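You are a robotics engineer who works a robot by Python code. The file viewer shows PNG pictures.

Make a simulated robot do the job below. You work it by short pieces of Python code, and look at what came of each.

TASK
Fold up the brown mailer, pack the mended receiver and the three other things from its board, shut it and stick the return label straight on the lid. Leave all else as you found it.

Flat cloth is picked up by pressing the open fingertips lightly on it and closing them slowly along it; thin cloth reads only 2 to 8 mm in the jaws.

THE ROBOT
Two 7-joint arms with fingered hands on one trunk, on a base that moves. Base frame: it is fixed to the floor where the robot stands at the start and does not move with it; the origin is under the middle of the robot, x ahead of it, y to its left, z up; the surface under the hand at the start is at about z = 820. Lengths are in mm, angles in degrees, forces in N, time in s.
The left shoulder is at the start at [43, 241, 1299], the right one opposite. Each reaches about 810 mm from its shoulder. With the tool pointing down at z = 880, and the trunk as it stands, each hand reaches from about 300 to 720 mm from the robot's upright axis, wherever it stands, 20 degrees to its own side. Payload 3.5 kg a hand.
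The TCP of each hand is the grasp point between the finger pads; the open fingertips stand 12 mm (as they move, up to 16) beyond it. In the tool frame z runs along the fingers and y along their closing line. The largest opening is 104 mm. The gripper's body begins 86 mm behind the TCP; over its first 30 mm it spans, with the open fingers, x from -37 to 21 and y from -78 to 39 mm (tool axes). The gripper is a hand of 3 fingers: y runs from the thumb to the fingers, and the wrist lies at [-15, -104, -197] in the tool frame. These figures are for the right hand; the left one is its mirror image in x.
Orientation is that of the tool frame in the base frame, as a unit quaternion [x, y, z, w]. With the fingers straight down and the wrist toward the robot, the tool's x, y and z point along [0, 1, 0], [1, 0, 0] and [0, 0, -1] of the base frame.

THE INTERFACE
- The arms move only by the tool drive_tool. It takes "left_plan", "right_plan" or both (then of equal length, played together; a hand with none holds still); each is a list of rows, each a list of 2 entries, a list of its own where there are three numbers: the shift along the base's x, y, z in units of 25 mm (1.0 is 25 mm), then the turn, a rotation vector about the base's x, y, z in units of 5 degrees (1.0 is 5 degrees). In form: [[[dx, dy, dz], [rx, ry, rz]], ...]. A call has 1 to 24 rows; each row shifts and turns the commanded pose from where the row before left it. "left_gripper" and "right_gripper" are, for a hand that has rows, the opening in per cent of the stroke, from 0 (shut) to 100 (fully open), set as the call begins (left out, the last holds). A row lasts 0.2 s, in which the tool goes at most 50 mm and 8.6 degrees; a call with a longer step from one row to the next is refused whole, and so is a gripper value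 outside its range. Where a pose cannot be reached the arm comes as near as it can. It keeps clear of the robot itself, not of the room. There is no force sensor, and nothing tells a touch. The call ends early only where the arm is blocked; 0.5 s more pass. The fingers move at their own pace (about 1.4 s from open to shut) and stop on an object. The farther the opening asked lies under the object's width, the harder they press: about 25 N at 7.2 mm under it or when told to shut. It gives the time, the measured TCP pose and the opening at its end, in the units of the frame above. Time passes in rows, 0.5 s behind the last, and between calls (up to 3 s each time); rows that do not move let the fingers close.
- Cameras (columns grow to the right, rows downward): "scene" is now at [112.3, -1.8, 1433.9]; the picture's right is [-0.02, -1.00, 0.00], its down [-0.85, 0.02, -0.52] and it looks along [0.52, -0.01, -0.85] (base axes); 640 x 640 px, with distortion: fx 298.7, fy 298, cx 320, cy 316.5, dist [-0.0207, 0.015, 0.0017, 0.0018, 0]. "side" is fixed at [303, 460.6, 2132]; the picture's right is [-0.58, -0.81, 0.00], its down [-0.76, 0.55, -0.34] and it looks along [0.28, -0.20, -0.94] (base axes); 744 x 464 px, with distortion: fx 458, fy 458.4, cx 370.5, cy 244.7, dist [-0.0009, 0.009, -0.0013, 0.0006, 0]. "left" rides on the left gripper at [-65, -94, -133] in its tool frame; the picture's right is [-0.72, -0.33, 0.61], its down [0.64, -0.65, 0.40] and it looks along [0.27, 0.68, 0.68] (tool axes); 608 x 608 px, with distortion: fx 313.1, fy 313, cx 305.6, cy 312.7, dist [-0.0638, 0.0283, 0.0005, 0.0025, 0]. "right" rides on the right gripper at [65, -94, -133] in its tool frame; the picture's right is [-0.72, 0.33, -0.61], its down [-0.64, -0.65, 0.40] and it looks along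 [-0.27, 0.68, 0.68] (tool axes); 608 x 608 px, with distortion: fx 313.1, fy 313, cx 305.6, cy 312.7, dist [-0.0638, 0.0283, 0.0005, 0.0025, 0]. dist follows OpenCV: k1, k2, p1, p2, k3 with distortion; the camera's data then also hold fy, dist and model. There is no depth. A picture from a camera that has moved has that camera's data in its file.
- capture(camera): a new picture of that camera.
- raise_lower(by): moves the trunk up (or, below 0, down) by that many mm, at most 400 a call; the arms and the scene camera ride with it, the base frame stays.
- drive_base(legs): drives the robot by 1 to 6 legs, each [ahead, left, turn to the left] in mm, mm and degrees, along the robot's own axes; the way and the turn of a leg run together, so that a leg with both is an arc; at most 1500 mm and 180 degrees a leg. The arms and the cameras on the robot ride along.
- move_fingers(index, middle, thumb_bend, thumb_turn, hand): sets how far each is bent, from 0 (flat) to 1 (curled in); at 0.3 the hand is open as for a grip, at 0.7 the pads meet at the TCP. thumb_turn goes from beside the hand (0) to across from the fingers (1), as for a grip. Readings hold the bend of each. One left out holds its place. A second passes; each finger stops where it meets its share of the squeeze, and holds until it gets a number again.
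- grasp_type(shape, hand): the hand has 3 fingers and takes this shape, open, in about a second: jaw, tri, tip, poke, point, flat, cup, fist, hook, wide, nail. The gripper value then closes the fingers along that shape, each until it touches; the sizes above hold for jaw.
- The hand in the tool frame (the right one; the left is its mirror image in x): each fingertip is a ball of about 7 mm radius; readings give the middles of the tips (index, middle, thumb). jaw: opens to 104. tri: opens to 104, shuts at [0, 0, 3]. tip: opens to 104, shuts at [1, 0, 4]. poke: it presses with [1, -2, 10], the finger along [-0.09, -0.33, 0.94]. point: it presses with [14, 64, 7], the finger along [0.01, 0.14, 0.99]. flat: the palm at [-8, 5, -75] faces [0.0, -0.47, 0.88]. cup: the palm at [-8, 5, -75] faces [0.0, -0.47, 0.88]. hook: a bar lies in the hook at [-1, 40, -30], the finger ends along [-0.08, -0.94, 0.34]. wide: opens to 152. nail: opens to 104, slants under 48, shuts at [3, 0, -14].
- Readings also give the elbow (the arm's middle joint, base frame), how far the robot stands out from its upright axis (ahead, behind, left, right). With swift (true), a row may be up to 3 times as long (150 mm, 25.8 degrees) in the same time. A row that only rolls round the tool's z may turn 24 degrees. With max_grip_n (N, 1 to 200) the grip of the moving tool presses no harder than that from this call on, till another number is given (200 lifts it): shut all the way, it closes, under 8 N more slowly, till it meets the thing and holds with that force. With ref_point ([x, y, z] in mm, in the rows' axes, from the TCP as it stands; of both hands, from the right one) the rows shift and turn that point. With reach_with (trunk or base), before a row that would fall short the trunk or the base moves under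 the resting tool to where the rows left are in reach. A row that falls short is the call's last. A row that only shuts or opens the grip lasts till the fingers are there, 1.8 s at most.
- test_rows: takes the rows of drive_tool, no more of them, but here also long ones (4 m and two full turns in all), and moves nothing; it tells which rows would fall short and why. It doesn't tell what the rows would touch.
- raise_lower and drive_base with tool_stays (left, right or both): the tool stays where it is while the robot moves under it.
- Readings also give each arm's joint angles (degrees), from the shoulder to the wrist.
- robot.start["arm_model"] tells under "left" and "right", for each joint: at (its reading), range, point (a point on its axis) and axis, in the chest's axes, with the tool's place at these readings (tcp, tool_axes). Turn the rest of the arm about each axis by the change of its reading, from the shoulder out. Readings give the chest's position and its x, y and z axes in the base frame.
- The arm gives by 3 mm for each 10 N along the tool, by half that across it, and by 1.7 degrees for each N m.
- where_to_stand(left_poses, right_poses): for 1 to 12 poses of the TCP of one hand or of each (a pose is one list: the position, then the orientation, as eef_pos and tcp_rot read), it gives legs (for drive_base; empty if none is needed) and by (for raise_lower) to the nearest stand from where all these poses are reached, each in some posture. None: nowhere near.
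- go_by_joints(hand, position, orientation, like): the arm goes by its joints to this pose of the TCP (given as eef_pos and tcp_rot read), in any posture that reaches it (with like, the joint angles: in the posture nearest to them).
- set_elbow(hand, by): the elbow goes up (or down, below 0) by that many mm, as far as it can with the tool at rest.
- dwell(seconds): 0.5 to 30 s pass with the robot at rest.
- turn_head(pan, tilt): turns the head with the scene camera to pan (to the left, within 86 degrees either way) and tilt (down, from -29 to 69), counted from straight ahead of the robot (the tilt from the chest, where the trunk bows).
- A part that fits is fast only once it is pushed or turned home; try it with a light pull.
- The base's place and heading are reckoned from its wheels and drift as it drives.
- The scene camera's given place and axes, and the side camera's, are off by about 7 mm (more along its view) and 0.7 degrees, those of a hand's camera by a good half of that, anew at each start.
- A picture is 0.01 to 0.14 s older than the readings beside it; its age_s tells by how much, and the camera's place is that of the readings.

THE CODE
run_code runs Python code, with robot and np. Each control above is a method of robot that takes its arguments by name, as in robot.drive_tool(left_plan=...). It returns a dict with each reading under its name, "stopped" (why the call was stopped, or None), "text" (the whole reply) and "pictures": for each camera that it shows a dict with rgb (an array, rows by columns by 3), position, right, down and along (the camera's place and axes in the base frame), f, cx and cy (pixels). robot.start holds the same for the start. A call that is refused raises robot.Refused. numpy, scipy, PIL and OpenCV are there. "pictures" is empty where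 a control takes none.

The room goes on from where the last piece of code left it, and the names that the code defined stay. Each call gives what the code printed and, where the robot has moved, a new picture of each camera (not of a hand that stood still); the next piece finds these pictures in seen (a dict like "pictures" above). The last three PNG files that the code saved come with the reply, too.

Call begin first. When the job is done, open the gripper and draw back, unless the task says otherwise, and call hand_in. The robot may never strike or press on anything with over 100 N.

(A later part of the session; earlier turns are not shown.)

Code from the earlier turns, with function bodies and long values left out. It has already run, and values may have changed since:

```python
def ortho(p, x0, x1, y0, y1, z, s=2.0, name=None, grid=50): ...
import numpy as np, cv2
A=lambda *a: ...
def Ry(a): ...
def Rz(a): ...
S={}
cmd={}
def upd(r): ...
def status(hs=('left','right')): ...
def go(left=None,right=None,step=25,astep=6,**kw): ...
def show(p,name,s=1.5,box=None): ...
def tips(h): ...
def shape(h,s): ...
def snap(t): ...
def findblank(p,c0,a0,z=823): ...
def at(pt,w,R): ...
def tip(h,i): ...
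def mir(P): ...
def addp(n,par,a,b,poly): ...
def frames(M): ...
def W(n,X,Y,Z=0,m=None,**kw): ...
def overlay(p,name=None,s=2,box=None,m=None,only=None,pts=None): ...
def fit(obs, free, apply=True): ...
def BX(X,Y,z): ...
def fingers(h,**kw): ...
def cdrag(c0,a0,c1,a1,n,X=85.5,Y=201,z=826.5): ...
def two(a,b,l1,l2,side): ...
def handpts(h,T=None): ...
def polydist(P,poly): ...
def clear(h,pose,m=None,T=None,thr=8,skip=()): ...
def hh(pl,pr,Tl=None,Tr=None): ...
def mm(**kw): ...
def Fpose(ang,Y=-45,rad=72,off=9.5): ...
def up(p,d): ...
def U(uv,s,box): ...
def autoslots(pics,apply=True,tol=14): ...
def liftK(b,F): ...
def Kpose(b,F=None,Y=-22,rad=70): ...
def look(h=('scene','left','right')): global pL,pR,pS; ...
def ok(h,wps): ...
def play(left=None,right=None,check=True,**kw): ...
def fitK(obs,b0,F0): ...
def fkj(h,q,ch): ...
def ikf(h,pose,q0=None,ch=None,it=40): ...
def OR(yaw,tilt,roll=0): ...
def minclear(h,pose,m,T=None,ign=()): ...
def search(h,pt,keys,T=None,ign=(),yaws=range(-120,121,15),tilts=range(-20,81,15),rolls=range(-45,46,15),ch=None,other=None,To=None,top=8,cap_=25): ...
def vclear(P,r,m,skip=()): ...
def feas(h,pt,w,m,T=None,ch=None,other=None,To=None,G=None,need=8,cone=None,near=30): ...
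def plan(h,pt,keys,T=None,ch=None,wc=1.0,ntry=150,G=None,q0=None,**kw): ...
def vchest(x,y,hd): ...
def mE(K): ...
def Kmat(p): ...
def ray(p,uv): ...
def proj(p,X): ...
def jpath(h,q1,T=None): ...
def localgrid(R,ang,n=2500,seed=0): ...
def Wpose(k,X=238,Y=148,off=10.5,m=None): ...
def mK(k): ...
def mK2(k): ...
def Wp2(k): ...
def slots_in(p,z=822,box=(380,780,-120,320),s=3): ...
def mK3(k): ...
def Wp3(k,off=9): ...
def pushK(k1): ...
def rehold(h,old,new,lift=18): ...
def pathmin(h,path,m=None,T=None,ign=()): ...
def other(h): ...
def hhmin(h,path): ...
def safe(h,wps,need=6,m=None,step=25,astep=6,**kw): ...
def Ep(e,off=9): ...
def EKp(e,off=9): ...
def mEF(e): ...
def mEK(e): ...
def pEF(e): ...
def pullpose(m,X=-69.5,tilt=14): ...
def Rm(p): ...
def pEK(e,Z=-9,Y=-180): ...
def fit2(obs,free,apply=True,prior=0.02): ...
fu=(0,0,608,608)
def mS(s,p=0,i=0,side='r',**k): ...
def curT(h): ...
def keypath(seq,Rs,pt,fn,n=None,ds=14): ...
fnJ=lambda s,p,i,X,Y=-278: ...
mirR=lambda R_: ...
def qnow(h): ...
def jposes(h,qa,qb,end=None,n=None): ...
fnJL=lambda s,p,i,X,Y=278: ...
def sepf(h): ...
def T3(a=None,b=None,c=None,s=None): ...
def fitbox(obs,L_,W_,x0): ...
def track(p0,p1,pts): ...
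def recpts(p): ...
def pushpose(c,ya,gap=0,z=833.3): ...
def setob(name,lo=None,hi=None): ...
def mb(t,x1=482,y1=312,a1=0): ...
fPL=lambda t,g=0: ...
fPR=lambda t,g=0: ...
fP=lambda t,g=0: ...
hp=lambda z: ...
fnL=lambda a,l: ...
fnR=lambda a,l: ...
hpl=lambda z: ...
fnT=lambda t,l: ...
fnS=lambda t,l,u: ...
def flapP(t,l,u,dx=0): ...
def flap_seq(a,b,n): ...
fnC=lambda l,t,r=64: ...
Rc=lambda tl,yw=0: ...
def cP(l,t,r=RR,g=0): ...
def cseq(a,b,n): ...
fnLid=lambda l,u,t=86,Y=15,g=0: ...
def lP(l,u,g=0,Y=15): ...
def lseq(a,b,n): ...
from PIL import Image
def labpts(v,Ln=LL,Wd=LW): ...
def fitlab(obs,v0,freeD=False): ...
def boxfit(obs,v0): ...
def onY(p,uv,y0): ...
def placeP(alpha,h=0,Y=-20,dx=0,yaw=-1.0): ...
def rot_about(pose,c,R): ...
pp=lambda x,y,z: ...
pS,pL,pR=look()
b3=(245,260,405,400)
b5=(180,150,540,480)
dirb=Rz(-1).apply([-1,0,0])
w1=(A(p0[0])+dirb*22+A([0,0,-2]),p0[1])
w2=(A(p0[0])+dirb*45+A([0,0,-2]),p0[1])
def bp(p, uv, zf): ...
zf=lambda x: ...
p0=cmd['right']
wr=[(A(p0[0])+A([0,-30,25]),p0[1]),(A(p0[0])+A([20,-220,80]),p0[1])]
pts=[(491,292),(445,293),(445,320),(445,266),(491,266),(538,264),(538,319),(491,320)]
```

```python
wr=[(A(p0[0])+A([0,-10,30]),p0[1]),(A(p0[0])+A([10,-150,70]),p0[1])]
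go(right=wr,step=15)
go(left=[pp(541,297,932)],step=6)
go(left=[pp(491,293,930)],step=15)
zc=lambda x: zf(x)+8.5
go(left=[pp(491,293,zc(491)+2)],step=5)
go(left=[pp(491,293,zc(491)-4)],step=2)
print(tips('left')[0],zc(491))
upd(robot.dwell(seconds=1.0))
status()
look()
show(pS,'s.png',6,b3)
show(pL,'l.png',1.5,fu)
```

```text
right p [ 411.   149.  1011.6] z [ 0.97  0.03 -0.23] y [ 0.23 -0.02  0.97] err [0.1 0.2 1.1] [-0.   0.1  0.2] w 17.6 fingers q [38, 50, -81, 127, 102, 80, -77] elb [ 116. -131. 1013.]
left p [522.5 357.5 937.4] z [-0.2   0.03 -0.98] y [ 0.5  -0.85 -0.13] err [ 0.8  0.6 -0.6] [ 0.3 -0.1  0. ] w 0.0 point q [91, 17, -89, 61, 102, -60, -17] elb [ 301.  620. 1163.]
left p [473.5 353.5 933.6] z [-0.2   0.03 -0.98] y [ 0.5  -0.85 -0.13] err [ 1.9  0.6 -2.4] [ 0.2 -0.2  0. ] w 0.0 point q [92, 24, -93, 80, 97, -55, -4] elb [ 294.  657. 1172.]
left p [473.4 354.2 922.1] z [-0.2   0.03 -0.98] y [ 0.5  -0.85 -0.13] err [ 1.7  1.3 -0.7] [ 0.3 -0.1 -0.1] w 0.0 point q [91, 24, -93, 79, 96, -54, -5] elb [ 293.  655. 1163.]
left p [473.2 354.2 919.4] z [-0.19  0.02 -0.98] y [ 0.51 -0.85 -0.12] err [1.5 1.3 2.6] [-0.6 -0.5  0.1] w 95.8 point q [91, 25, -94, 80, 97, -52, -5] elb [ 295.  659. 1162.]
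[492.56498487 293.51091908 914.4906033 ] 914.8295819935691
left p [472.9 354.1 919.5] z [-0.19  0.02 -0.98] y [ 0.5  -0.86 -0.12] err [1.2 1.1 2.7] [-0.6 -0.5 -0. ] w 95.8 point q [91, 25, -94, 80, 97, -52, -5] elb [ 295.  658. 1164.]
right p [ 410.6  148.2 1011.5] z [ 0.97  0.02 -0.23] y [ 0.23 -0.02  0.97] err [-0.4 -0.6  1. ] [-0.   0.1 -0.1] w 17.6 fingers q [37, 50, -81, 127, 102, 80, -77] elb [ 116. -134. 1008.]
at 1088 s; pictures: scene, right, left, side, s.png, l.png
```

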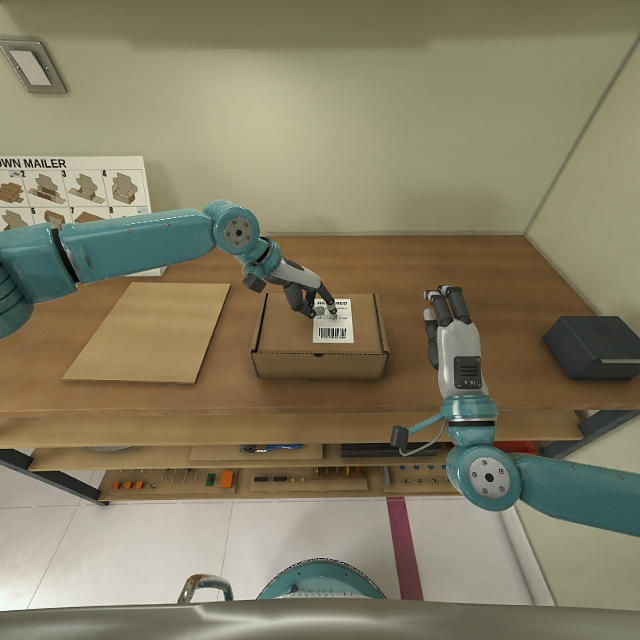

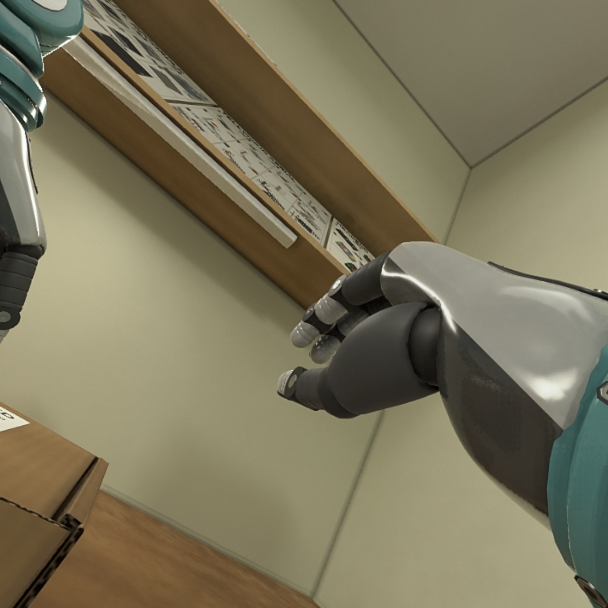

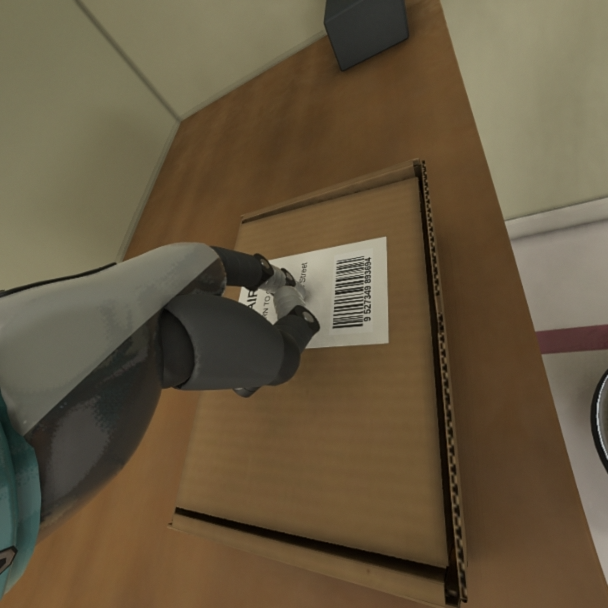

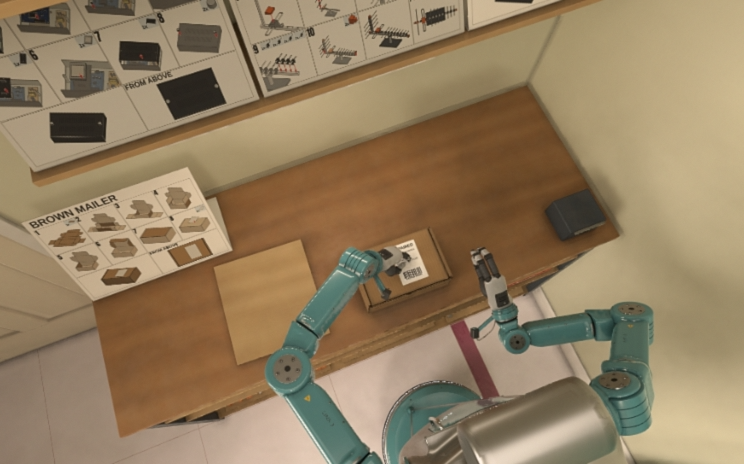

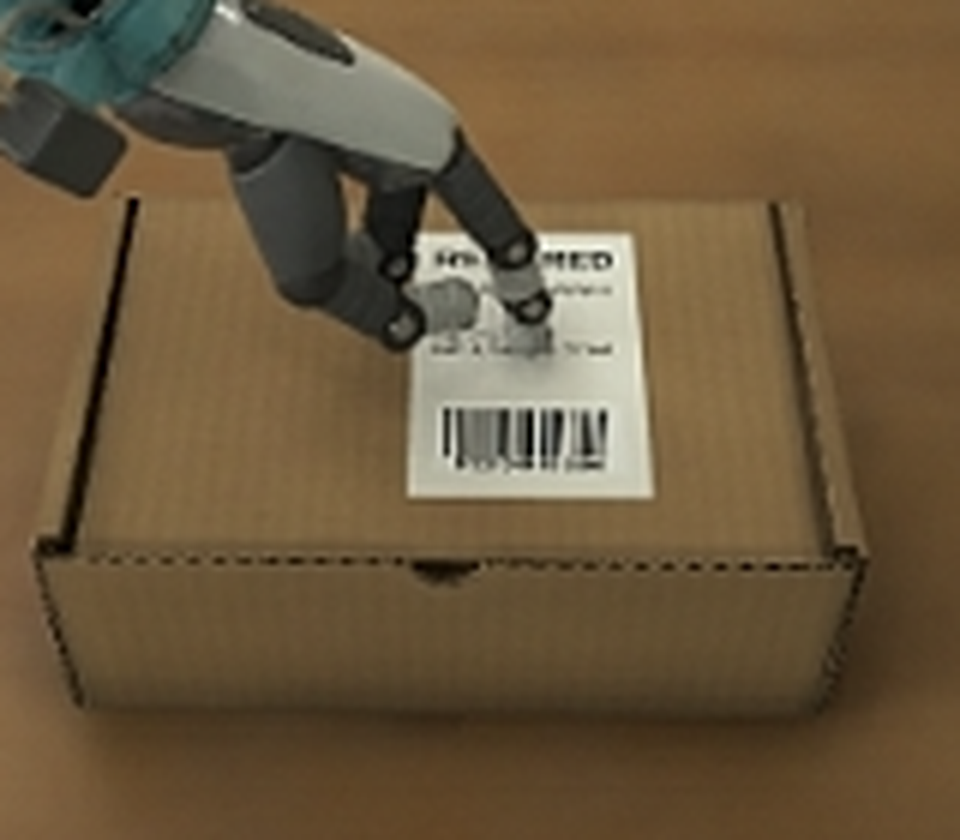

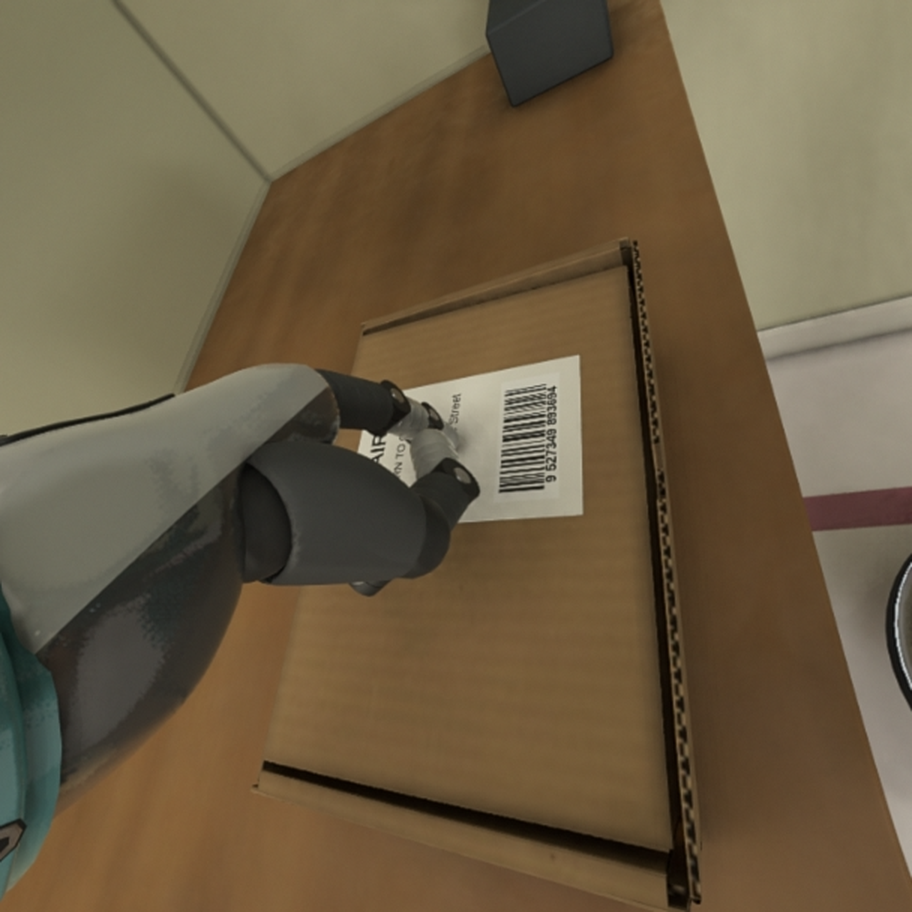

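```python
def press(x,y,d=4.5,t=0.8):
    here=cmd['left']
    go(left=[up(here,16),pp(x,y,zc(x)+12),pp(x,y,zc(x)+2.5)],step=12)
    go(left=[pp(x,y,zc(x)-d)],step=2.5)
    upd(robot.dwell(seconds=t))
    print('pressed',x,y,np.round(tips('left')[0],1),round(zc(x),1),np.round(A(S['left'][0])-A(cmd['left'][0]),1))
go(left=[pp(491,293,zc(491)-5.5)],step=2); upd(robot.dwell(seconds=1.0))
for x,y in [(444,294),(444,320),(444,267)]: press(x,y)
look()
show(pS,'s.png',6,b3)
show(pL,'l.png',1.5,fu)
```

```text
left p [473.2 354.2 919.3] z [-0.19  0.02 -0.98] y [ 0.5  -0.86 -0.11] err [1.5 1.3 4. ] [-0.7 -0.5  0. ] w 0.0 point q [91, 25, -94, 80, 97, -52, -5] elb [ 292.  659. 1163.]
left p [426.3 354.2 921.9] z [-0.2   0.03 -0.98] y [ 0.5  -0.85 -0.13] err [ 1.6  0.3 -0. ] [ 0.3 -0.1  0. ] w 96.1 point q [93, 30, -97, 94, 91, -51, 7] elb [ 285.  684. 1171.]
left p [427.7 353.7 918.1] z [-0.19  0.02 -0.98] y [ 0.5  -0.86 -0.12] err [ 3.  -0.2  3.2] [-0.5 -0.6 -0. ] w 96.1 point q [93, 30, -97, 94, 90, -50, 7] elb [ 284.  679. 1167.]
pressed 444 294 [446.7 292.7 912.8] 913.5 [ 2.8 -0.4  2.8]
left p [426.8 382.3 922.2] z [-0.2   0.04 -0.98] y [ 0.5  -0.85 -0.13] err [2.1 2.4 0.3] [ 0.3 -0.3 -0.1] w 0.0 point q [93, 34, -97, 96, 92, -51, 4] elb [ 274.  702. 1174.]
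left p [427.  379.9 918.5] z [-0.19  0.02 -0.98] y [ 0.5  -0.86 -0.12] err [ 2.4 -0.   3.6] [-0.4 -0.4 -0. ] w 0.0 point q [92, 34, -97, 96, 92, -50, 4] elb [ 272.  702. 1168.]
pressed 444 320 [446.9 317.9 914. ] 913.5 [ 2.3 -0.1  3.4]
left p [427.1 325.9 922.1] z [-0.2   0.03 -0.98] y [ 0.5  -0.85 -0.13] err [ 2.4 -1.1  0.2] [ 0.2 -0.2  0. ] w 0.0 point q [93, 25, -97, 91, 90, -51, 9] elb [ 292.  660. 1170.]
left p [427.4 327.8 917.1] z [-0.19  0.02 -0.98] y [ 0.5  -0.86 -0.12] err [2.7 0.8 2.2] [-0.5 -0.3 -0. ] w 0.0 point q [92, 25, -97, 91, 90, -50, 9] elb [ 292.  660. 1166.]
pressed 444 267 [446.9 267.1 912.8] 913.5 [2.7 0.5 2.1]
at 1100 s; pictures: scene, left, side, s.png, l.png
```

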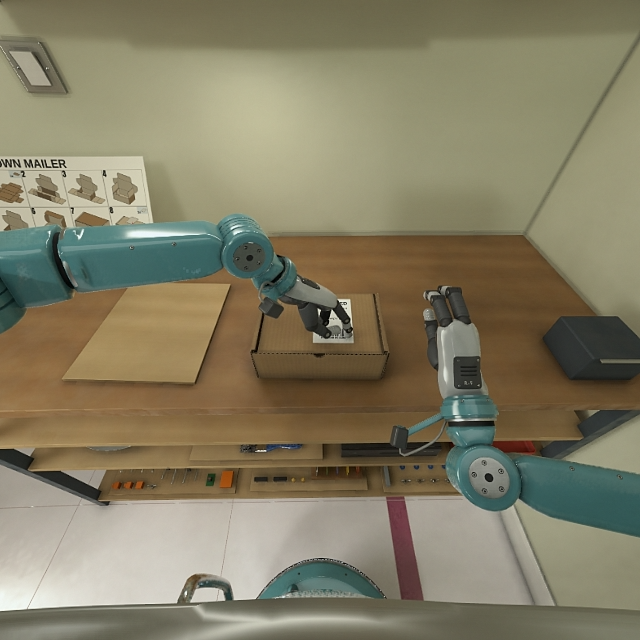

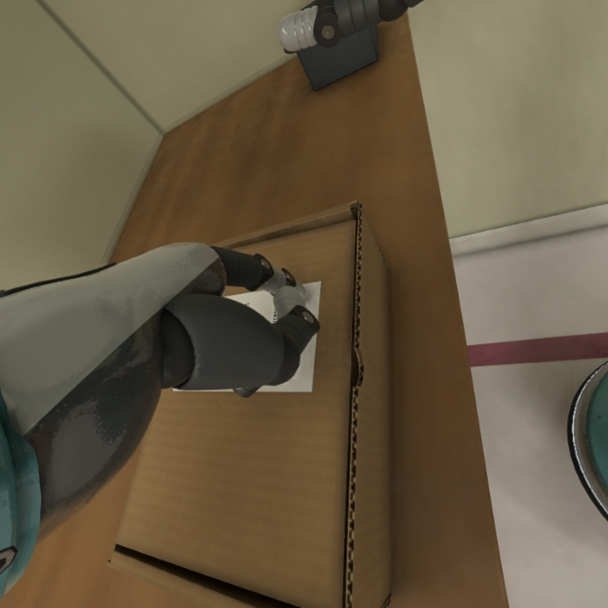

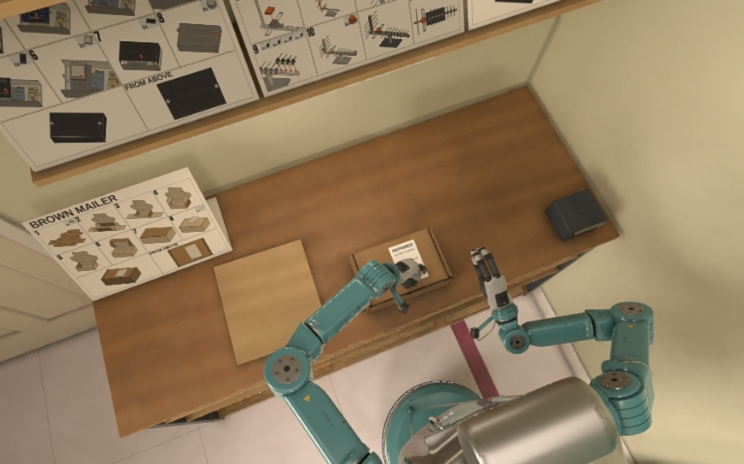

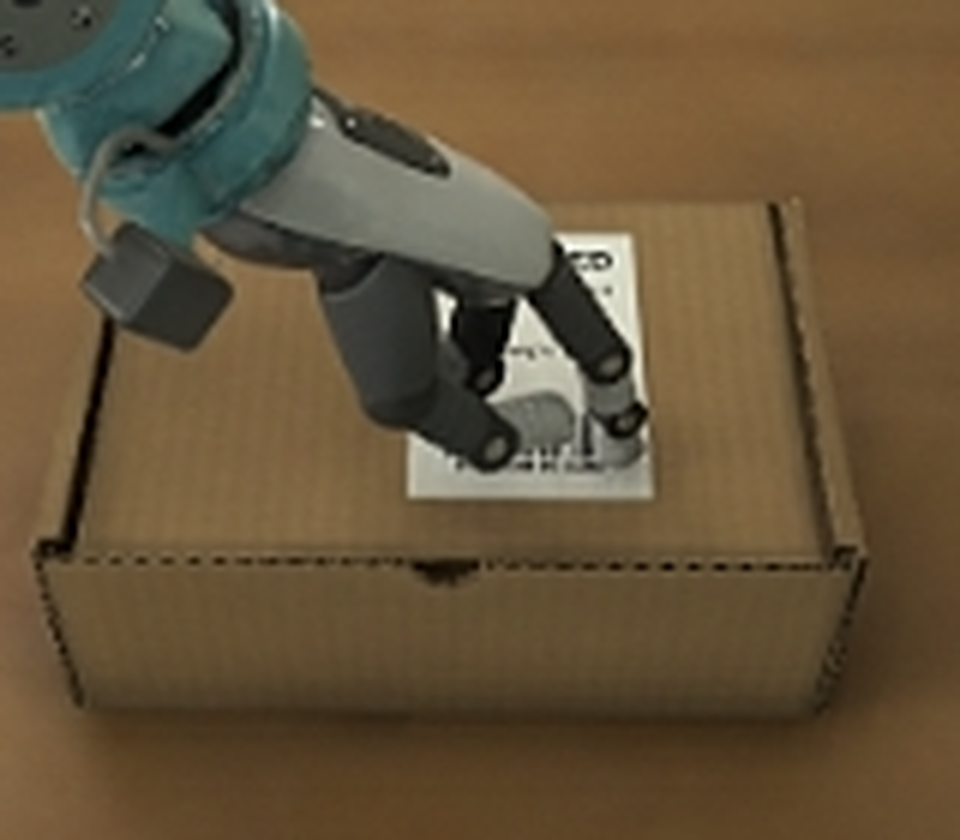

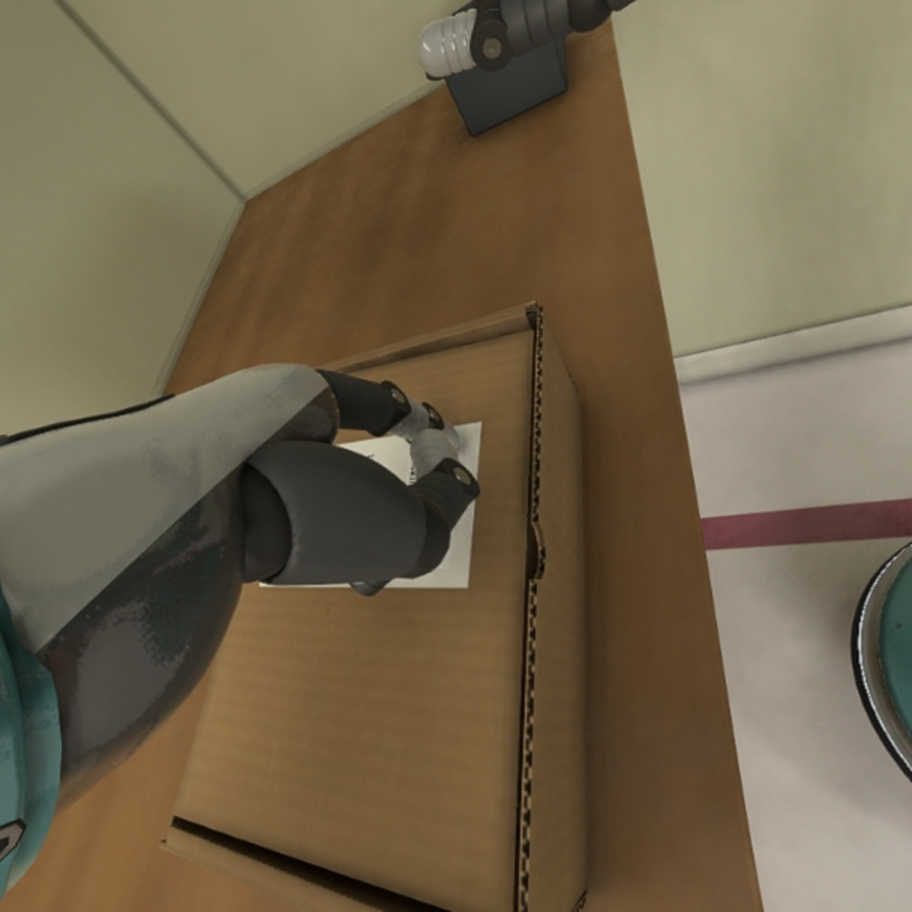

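```python
import io,contextlib
def qpress(x,y,**k):
    f=io.StringIO()
    with contextlib.redirect_stdout(f): press(x,y,**k)
    print(f.getvalue().strip().split('\n')[-1])
for x,y in [(490,266),(535,265),(535,293),(535,320),(490,320),(466,293),(514,293)]: qpress(x,y,d=5)
go(left=[up(cmd['left'],16),pp(500,340,960)],step=12)
look()
show(pS,'s.png',6,b3)
show(pL,'l.png',1.5,fu)
```

```text
pressed 490 266 [491.3 264.3 914. ] 914.8 [ 1.3 -1.1  3.3]
pressed 535 265 [539.6 264.6 915.8] 916.1 [3.6 1.1 3.9]
pressed 535 293 [536.9 292.8 916.7] 916.1 [1.6 0.2 4.8]
pressed 535 320 [537.8 318.9 916.3] 916.1 [2.  0.3 4. ]
pressed 490 320 [494.8 319.9 914. ] 914.8 [4.  0.9 3.1]
pressed 466 293 [467.3 293.7 914. ] 914.1 [1.3 0.6 3.8]
pressed 514 293 [516.8 292.6 916.9] 915.5 [ 2.7 -0.4  5.3]
left p [482.9 400.5 964.8] z [-0.19  0.03 -0.98] y [ 0.5  -0.86 -0.13] err [ 2.2  0.6 -1.2] [ 0.1 -0.3 -0.1] w 95.7 point q [94, 31, -90, 81, 101, -60, -10] elb [ 280.  688. 1183.]
at 1127 s; pictures: scene, left, side, s.png, l.png
```

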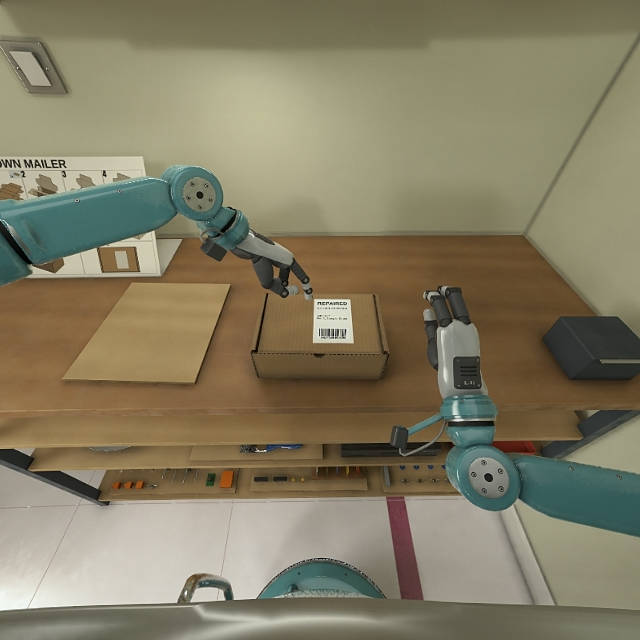

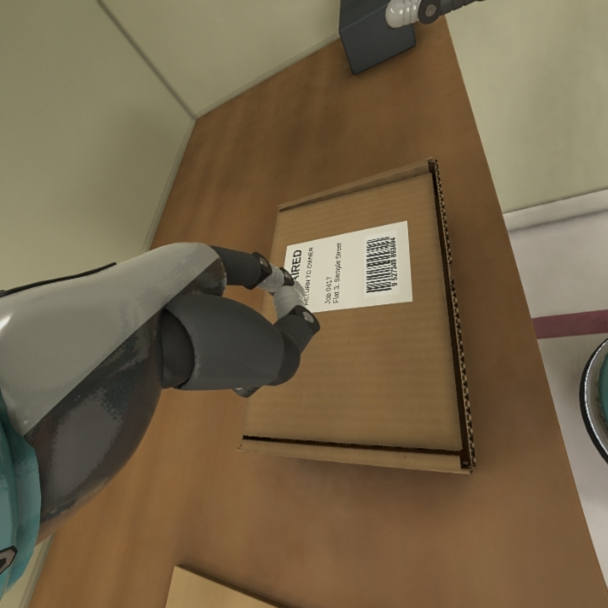

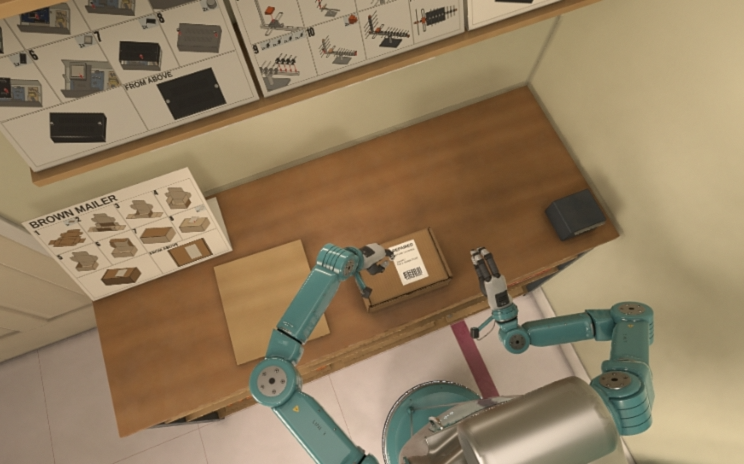

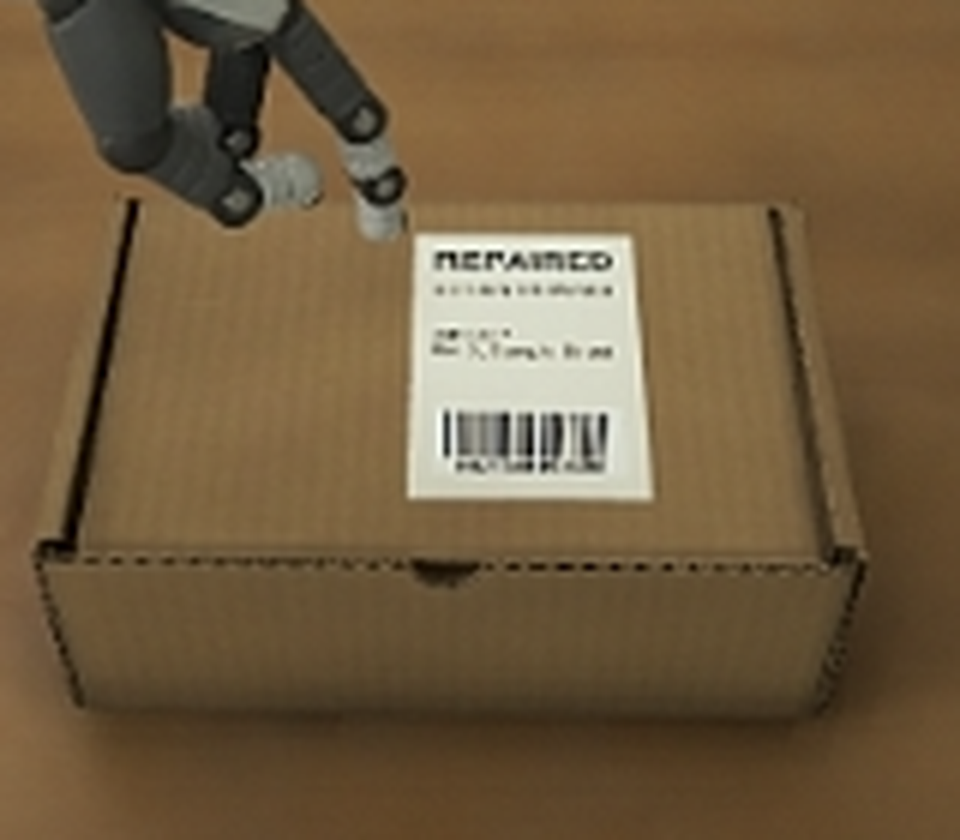

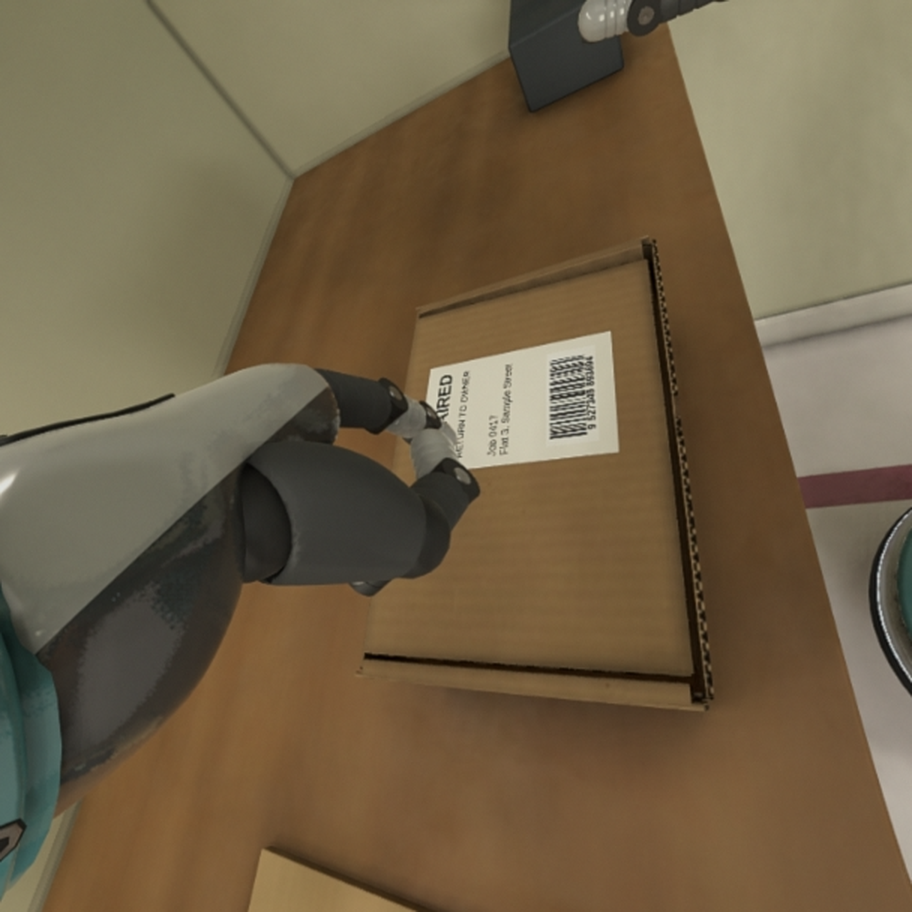

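```python
pS0=pS
go(left=[pp(490,288,zc(490)+12),pp(490,288,zc(490)+2.5)],step=12)
go(left=[pp(490,288,zc(490)-2.5)],step=2.5)
go(left=[pp(490,298,zc(490)-2.5)],step=2)
print(tips('left')[0])
go(left=[up(cmd['left'],16),pp(500,340,960)],step=12)
look()
show(pS,'s.png',6,b3)
a=ortho(pS0,395,585,190,445,906.5,3.5,None,0).astype(int); b=ortho(pS,395,585,190,445,906.5,3.5,None,0).astype(int)
Image.fromarray(np.clip(128+(b-a),0,255).astype(np.uint8)).save('d.png')
```

```text
left p [472.3 347.  924.1] z [-0.2   0.03 -0.98] y [ 0.5  -0.85 -0.13] err [ 1.6 -0.9  0.8] [ 0.2 -0.  -0.1] w 95.7 point q [91, 23, -94, 79, 96, -54, -4] elb [ 292.  652. 1162.]
left p [474.  348.3 920.9] z [-0.2   0.03 -0.98] y [ 0.5  -0.85 -0.13] err [3.3 0.3 2.6] [-0.  -0.3  0.1] w 95.7 point q [91, 24, -94, 79, 96, -54, -4] elb [ 294.  651. 1162.]
left p [473.3 358.  919.8] z [-0.2   0.03 -0.98] y [ 0.5  -0.86 -0.13] err [2.6 0.  1.5] [-0.1 -0.2 -0.1] w 0.0 point q [91, 25, -93, 80, 96, -54, -6] elb [ 292.  659. 1157.]
[494.19367278 295.93368738 914.10092765]
left p [483.5 401.5 965.9] z [-0.2   0.03 -0.98] y [ 0.5  -0.85 -0.13] err [ 2.8  1.6 -0.1] [ 0.1 -0.1  0. ] w 0.0 point q [95, 30, -91, 80, 102, -60, -10] elb [ 284.  686. 1187.]
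at 1132 s; pictures: scene, left, side, s.png, d.png
```

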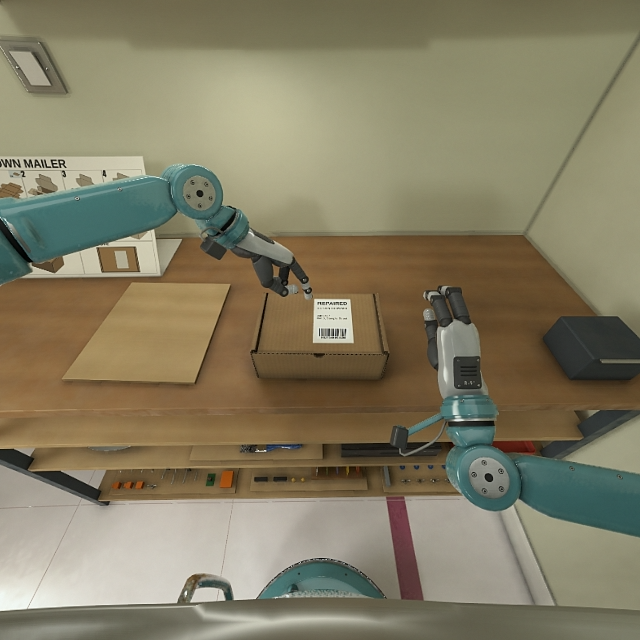

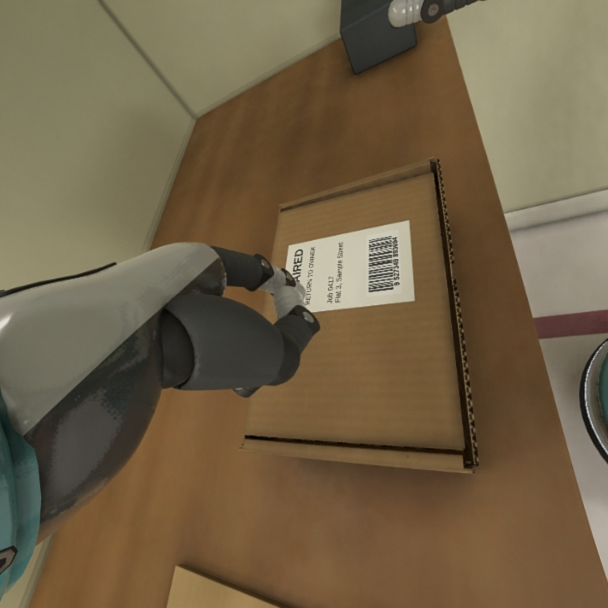

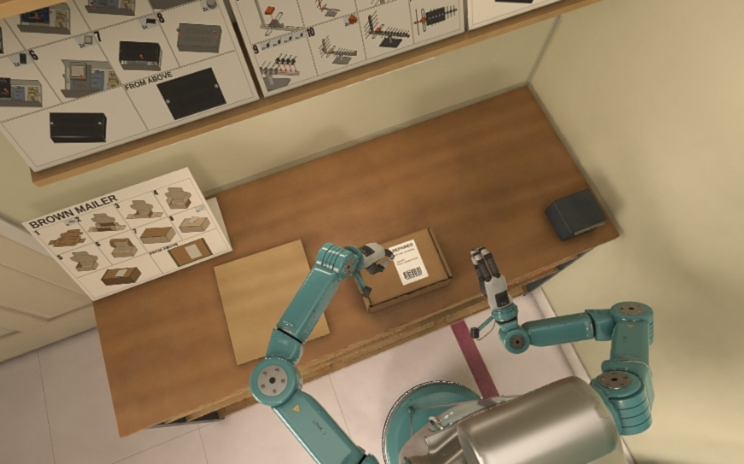

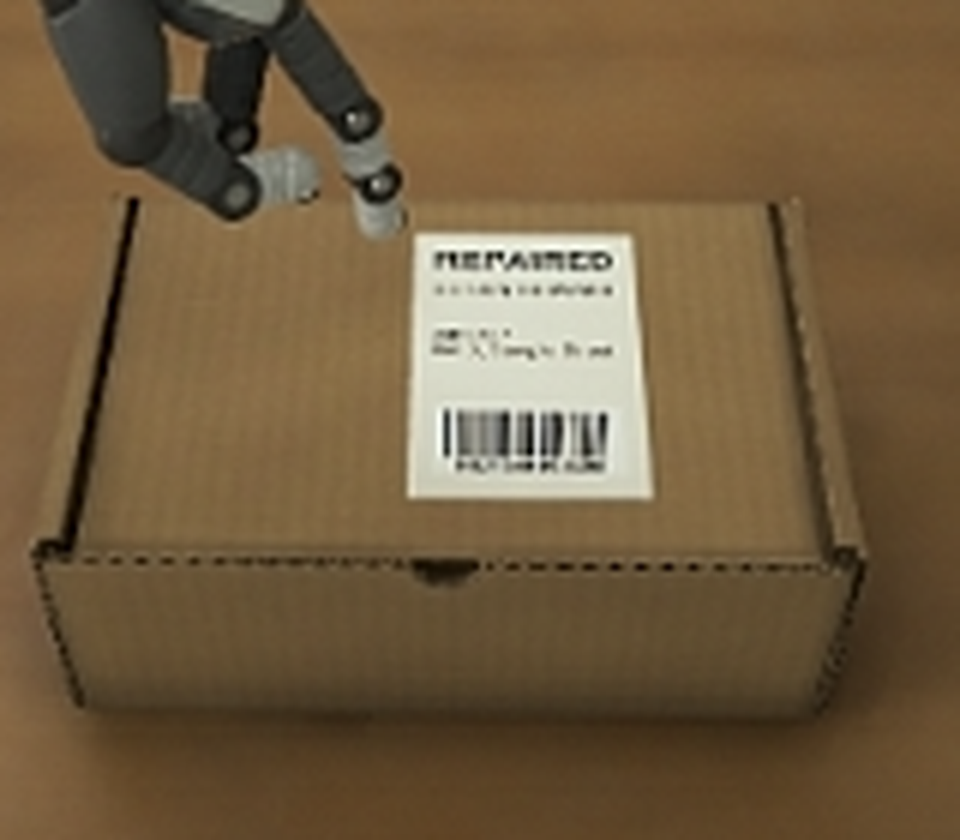

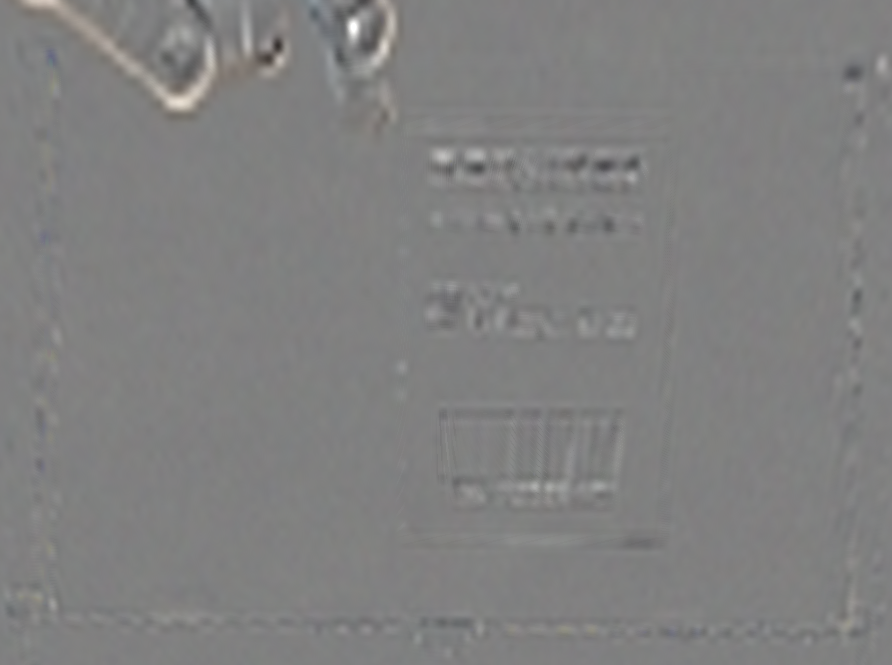

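```python
pl=cmd['left']; pr=cmd['right']
wl=[up(pl,50),(A(pl[0])+A([-70,110,110]),pl[1])]
wr=[(A(pr[0])+A([-10,-30,40]),pr[1])]
print(ok('left',wl),ok('right',wr))
go(left=wl,step=20)
if ok('right',wr): go(right=wr,step=15)
shape('left','jaw'); shape('right','jaw')
upd(robot.dwell(seconds=3))
status()
look()
show(pS,'s.png',6,b3)
ortho(pS,330,800,-380,900,820,0.75,'o.png',100)
show(pL,'l.png',1.5,fu)
```

```text
True True
left p [ 414.3  511.4 1076.4] z [-0.2   0.03 -0.98] y [ 0.5  -0.85 -0.13] err [3.6 1.5 0.4] [ 0.2 -0.2  0. ] w 0.0 point q [105, 54, -85, 100, 110, -73, -9] elb [ 209.  786. 1228.]
right p [ 399.9  120.4 1051.2] z [ 0.97  0.03 -0.24] y [ 0.24 -0.02  0.97] err [-1.1  1.6  0.7] [-0.   0.3 -0. ] w 17.6 fingers q [39, 58, -79, 136, 106, 80, -78] elb [ 110. -165. 1042.]
jaw [[-6.2, 58.2, 2.9], [11.1, 54.0, 5.7], [0.5, -54.0, 3.3]] [0.31, 0.34, 0.32, 0.97] 97.4
jaw [[6.1, 48.0, 4.9], [-11.4, 46.3, 3.9], [0.1, -36.1, 3.8]] [0.38, 0.4, 0.5, 1.0] 66.4
left p [ 414.4  511.1 1076.2] z [-0.2   0.03 -0.98] y [ 0.5  -0.85 -0.13] err [3.8 1.2 0.2] [ 0.3 -0.1  0. ] w 103.0 jaw q [105, 54, -85, 100, 110, -73, -9] elb [ 209.  785. 1227.]
right p [ 400.1  120.5 1050.8] z [ 0.97  0.03 -0.24] y [ 0.24 -0.02  0.97] err [-0.9  1.7  0.3] [-0.1  0.4  0.1] w 95.8 jaw q [39, 58, -79, 136, 106, 80, -78] elb [ 108. -163. 1046.]
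at 1141 s; pictures: scene, right, left, side, s.png, o.png, l.png
```

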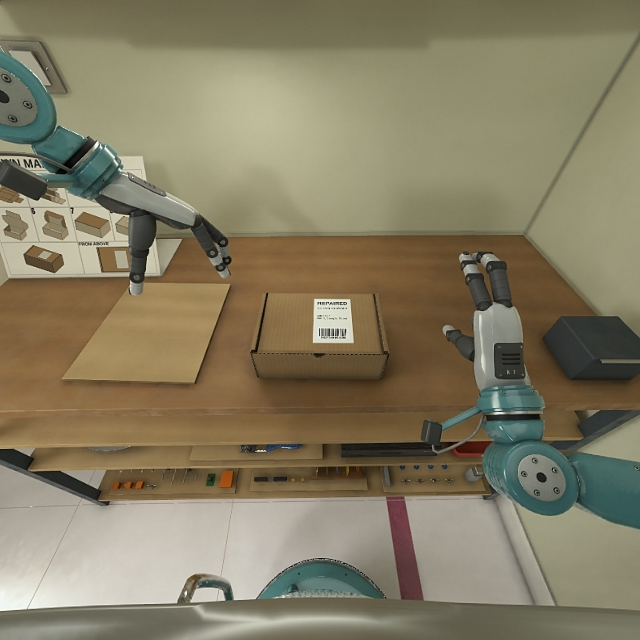

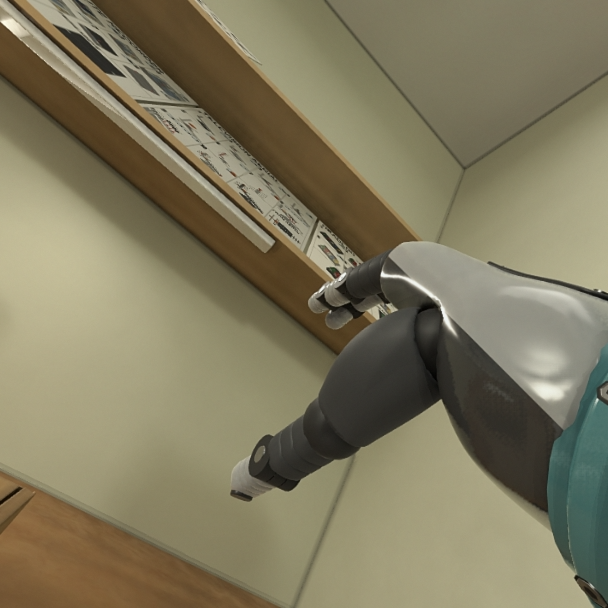

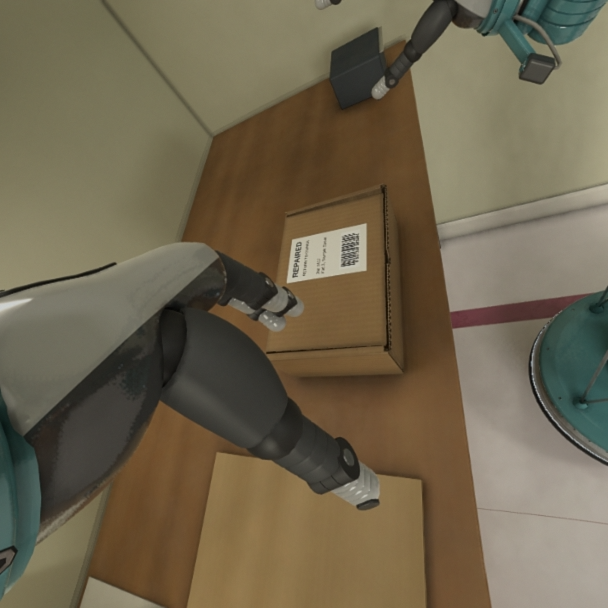

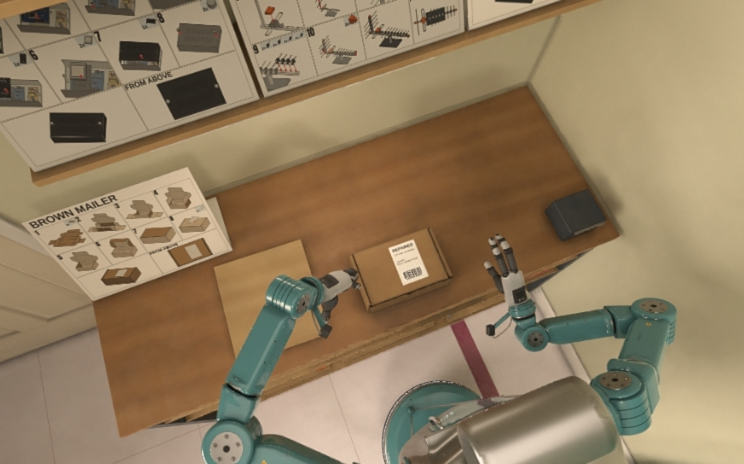

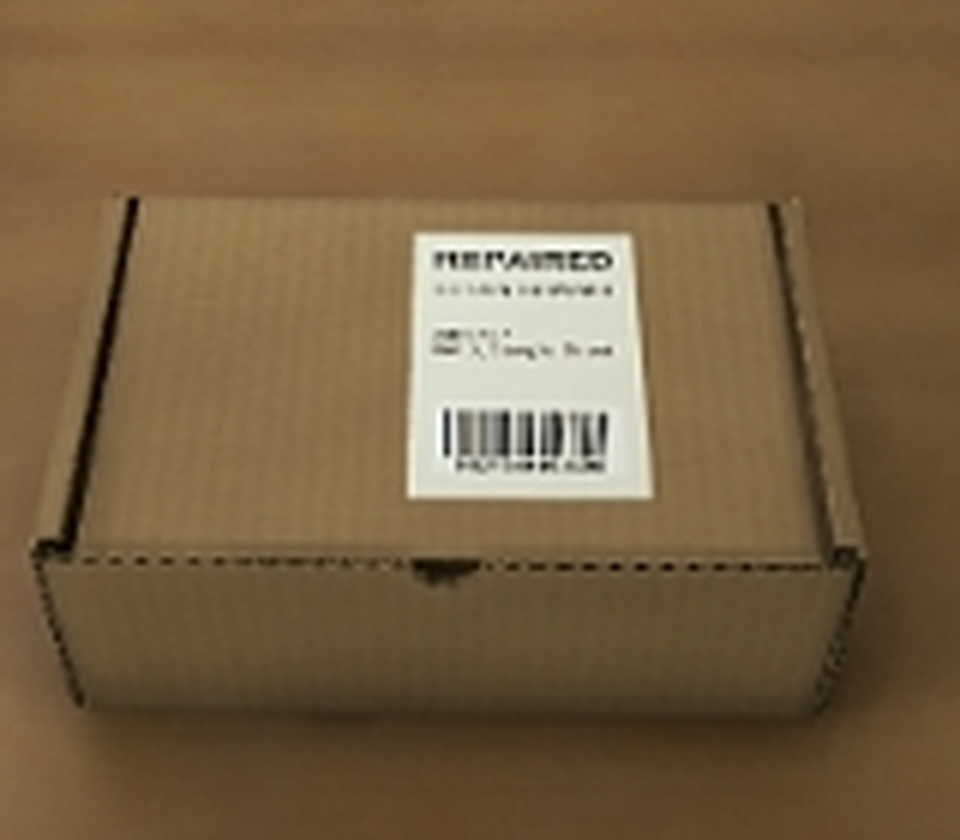

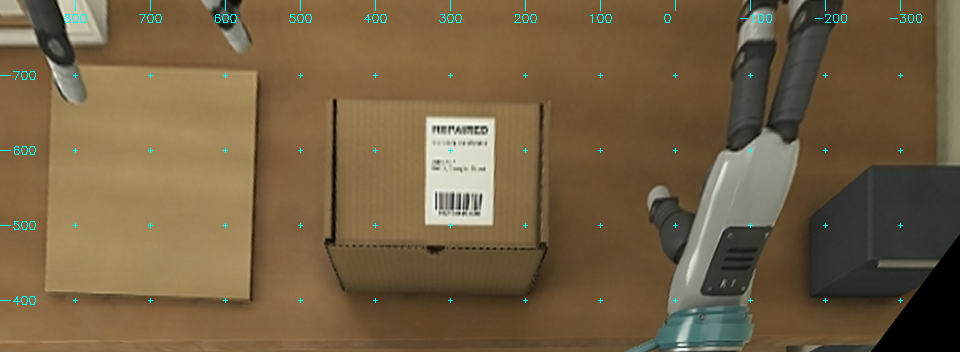

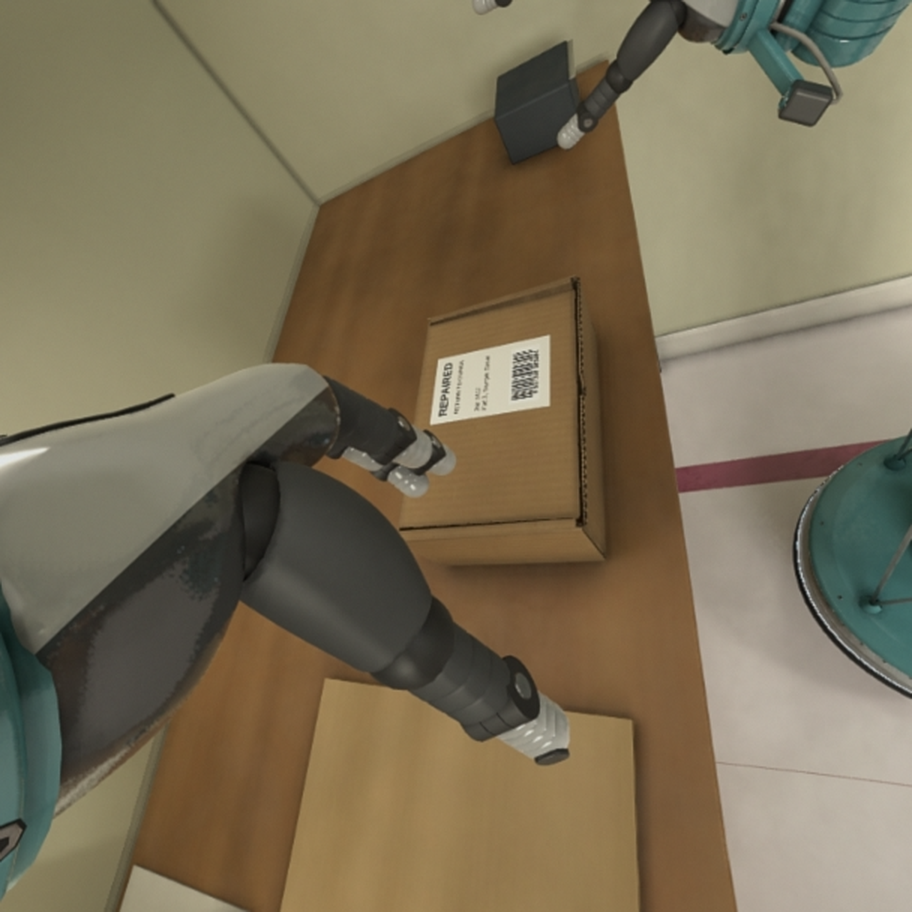

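Request:
hand_in()

```text
Handed in.
```

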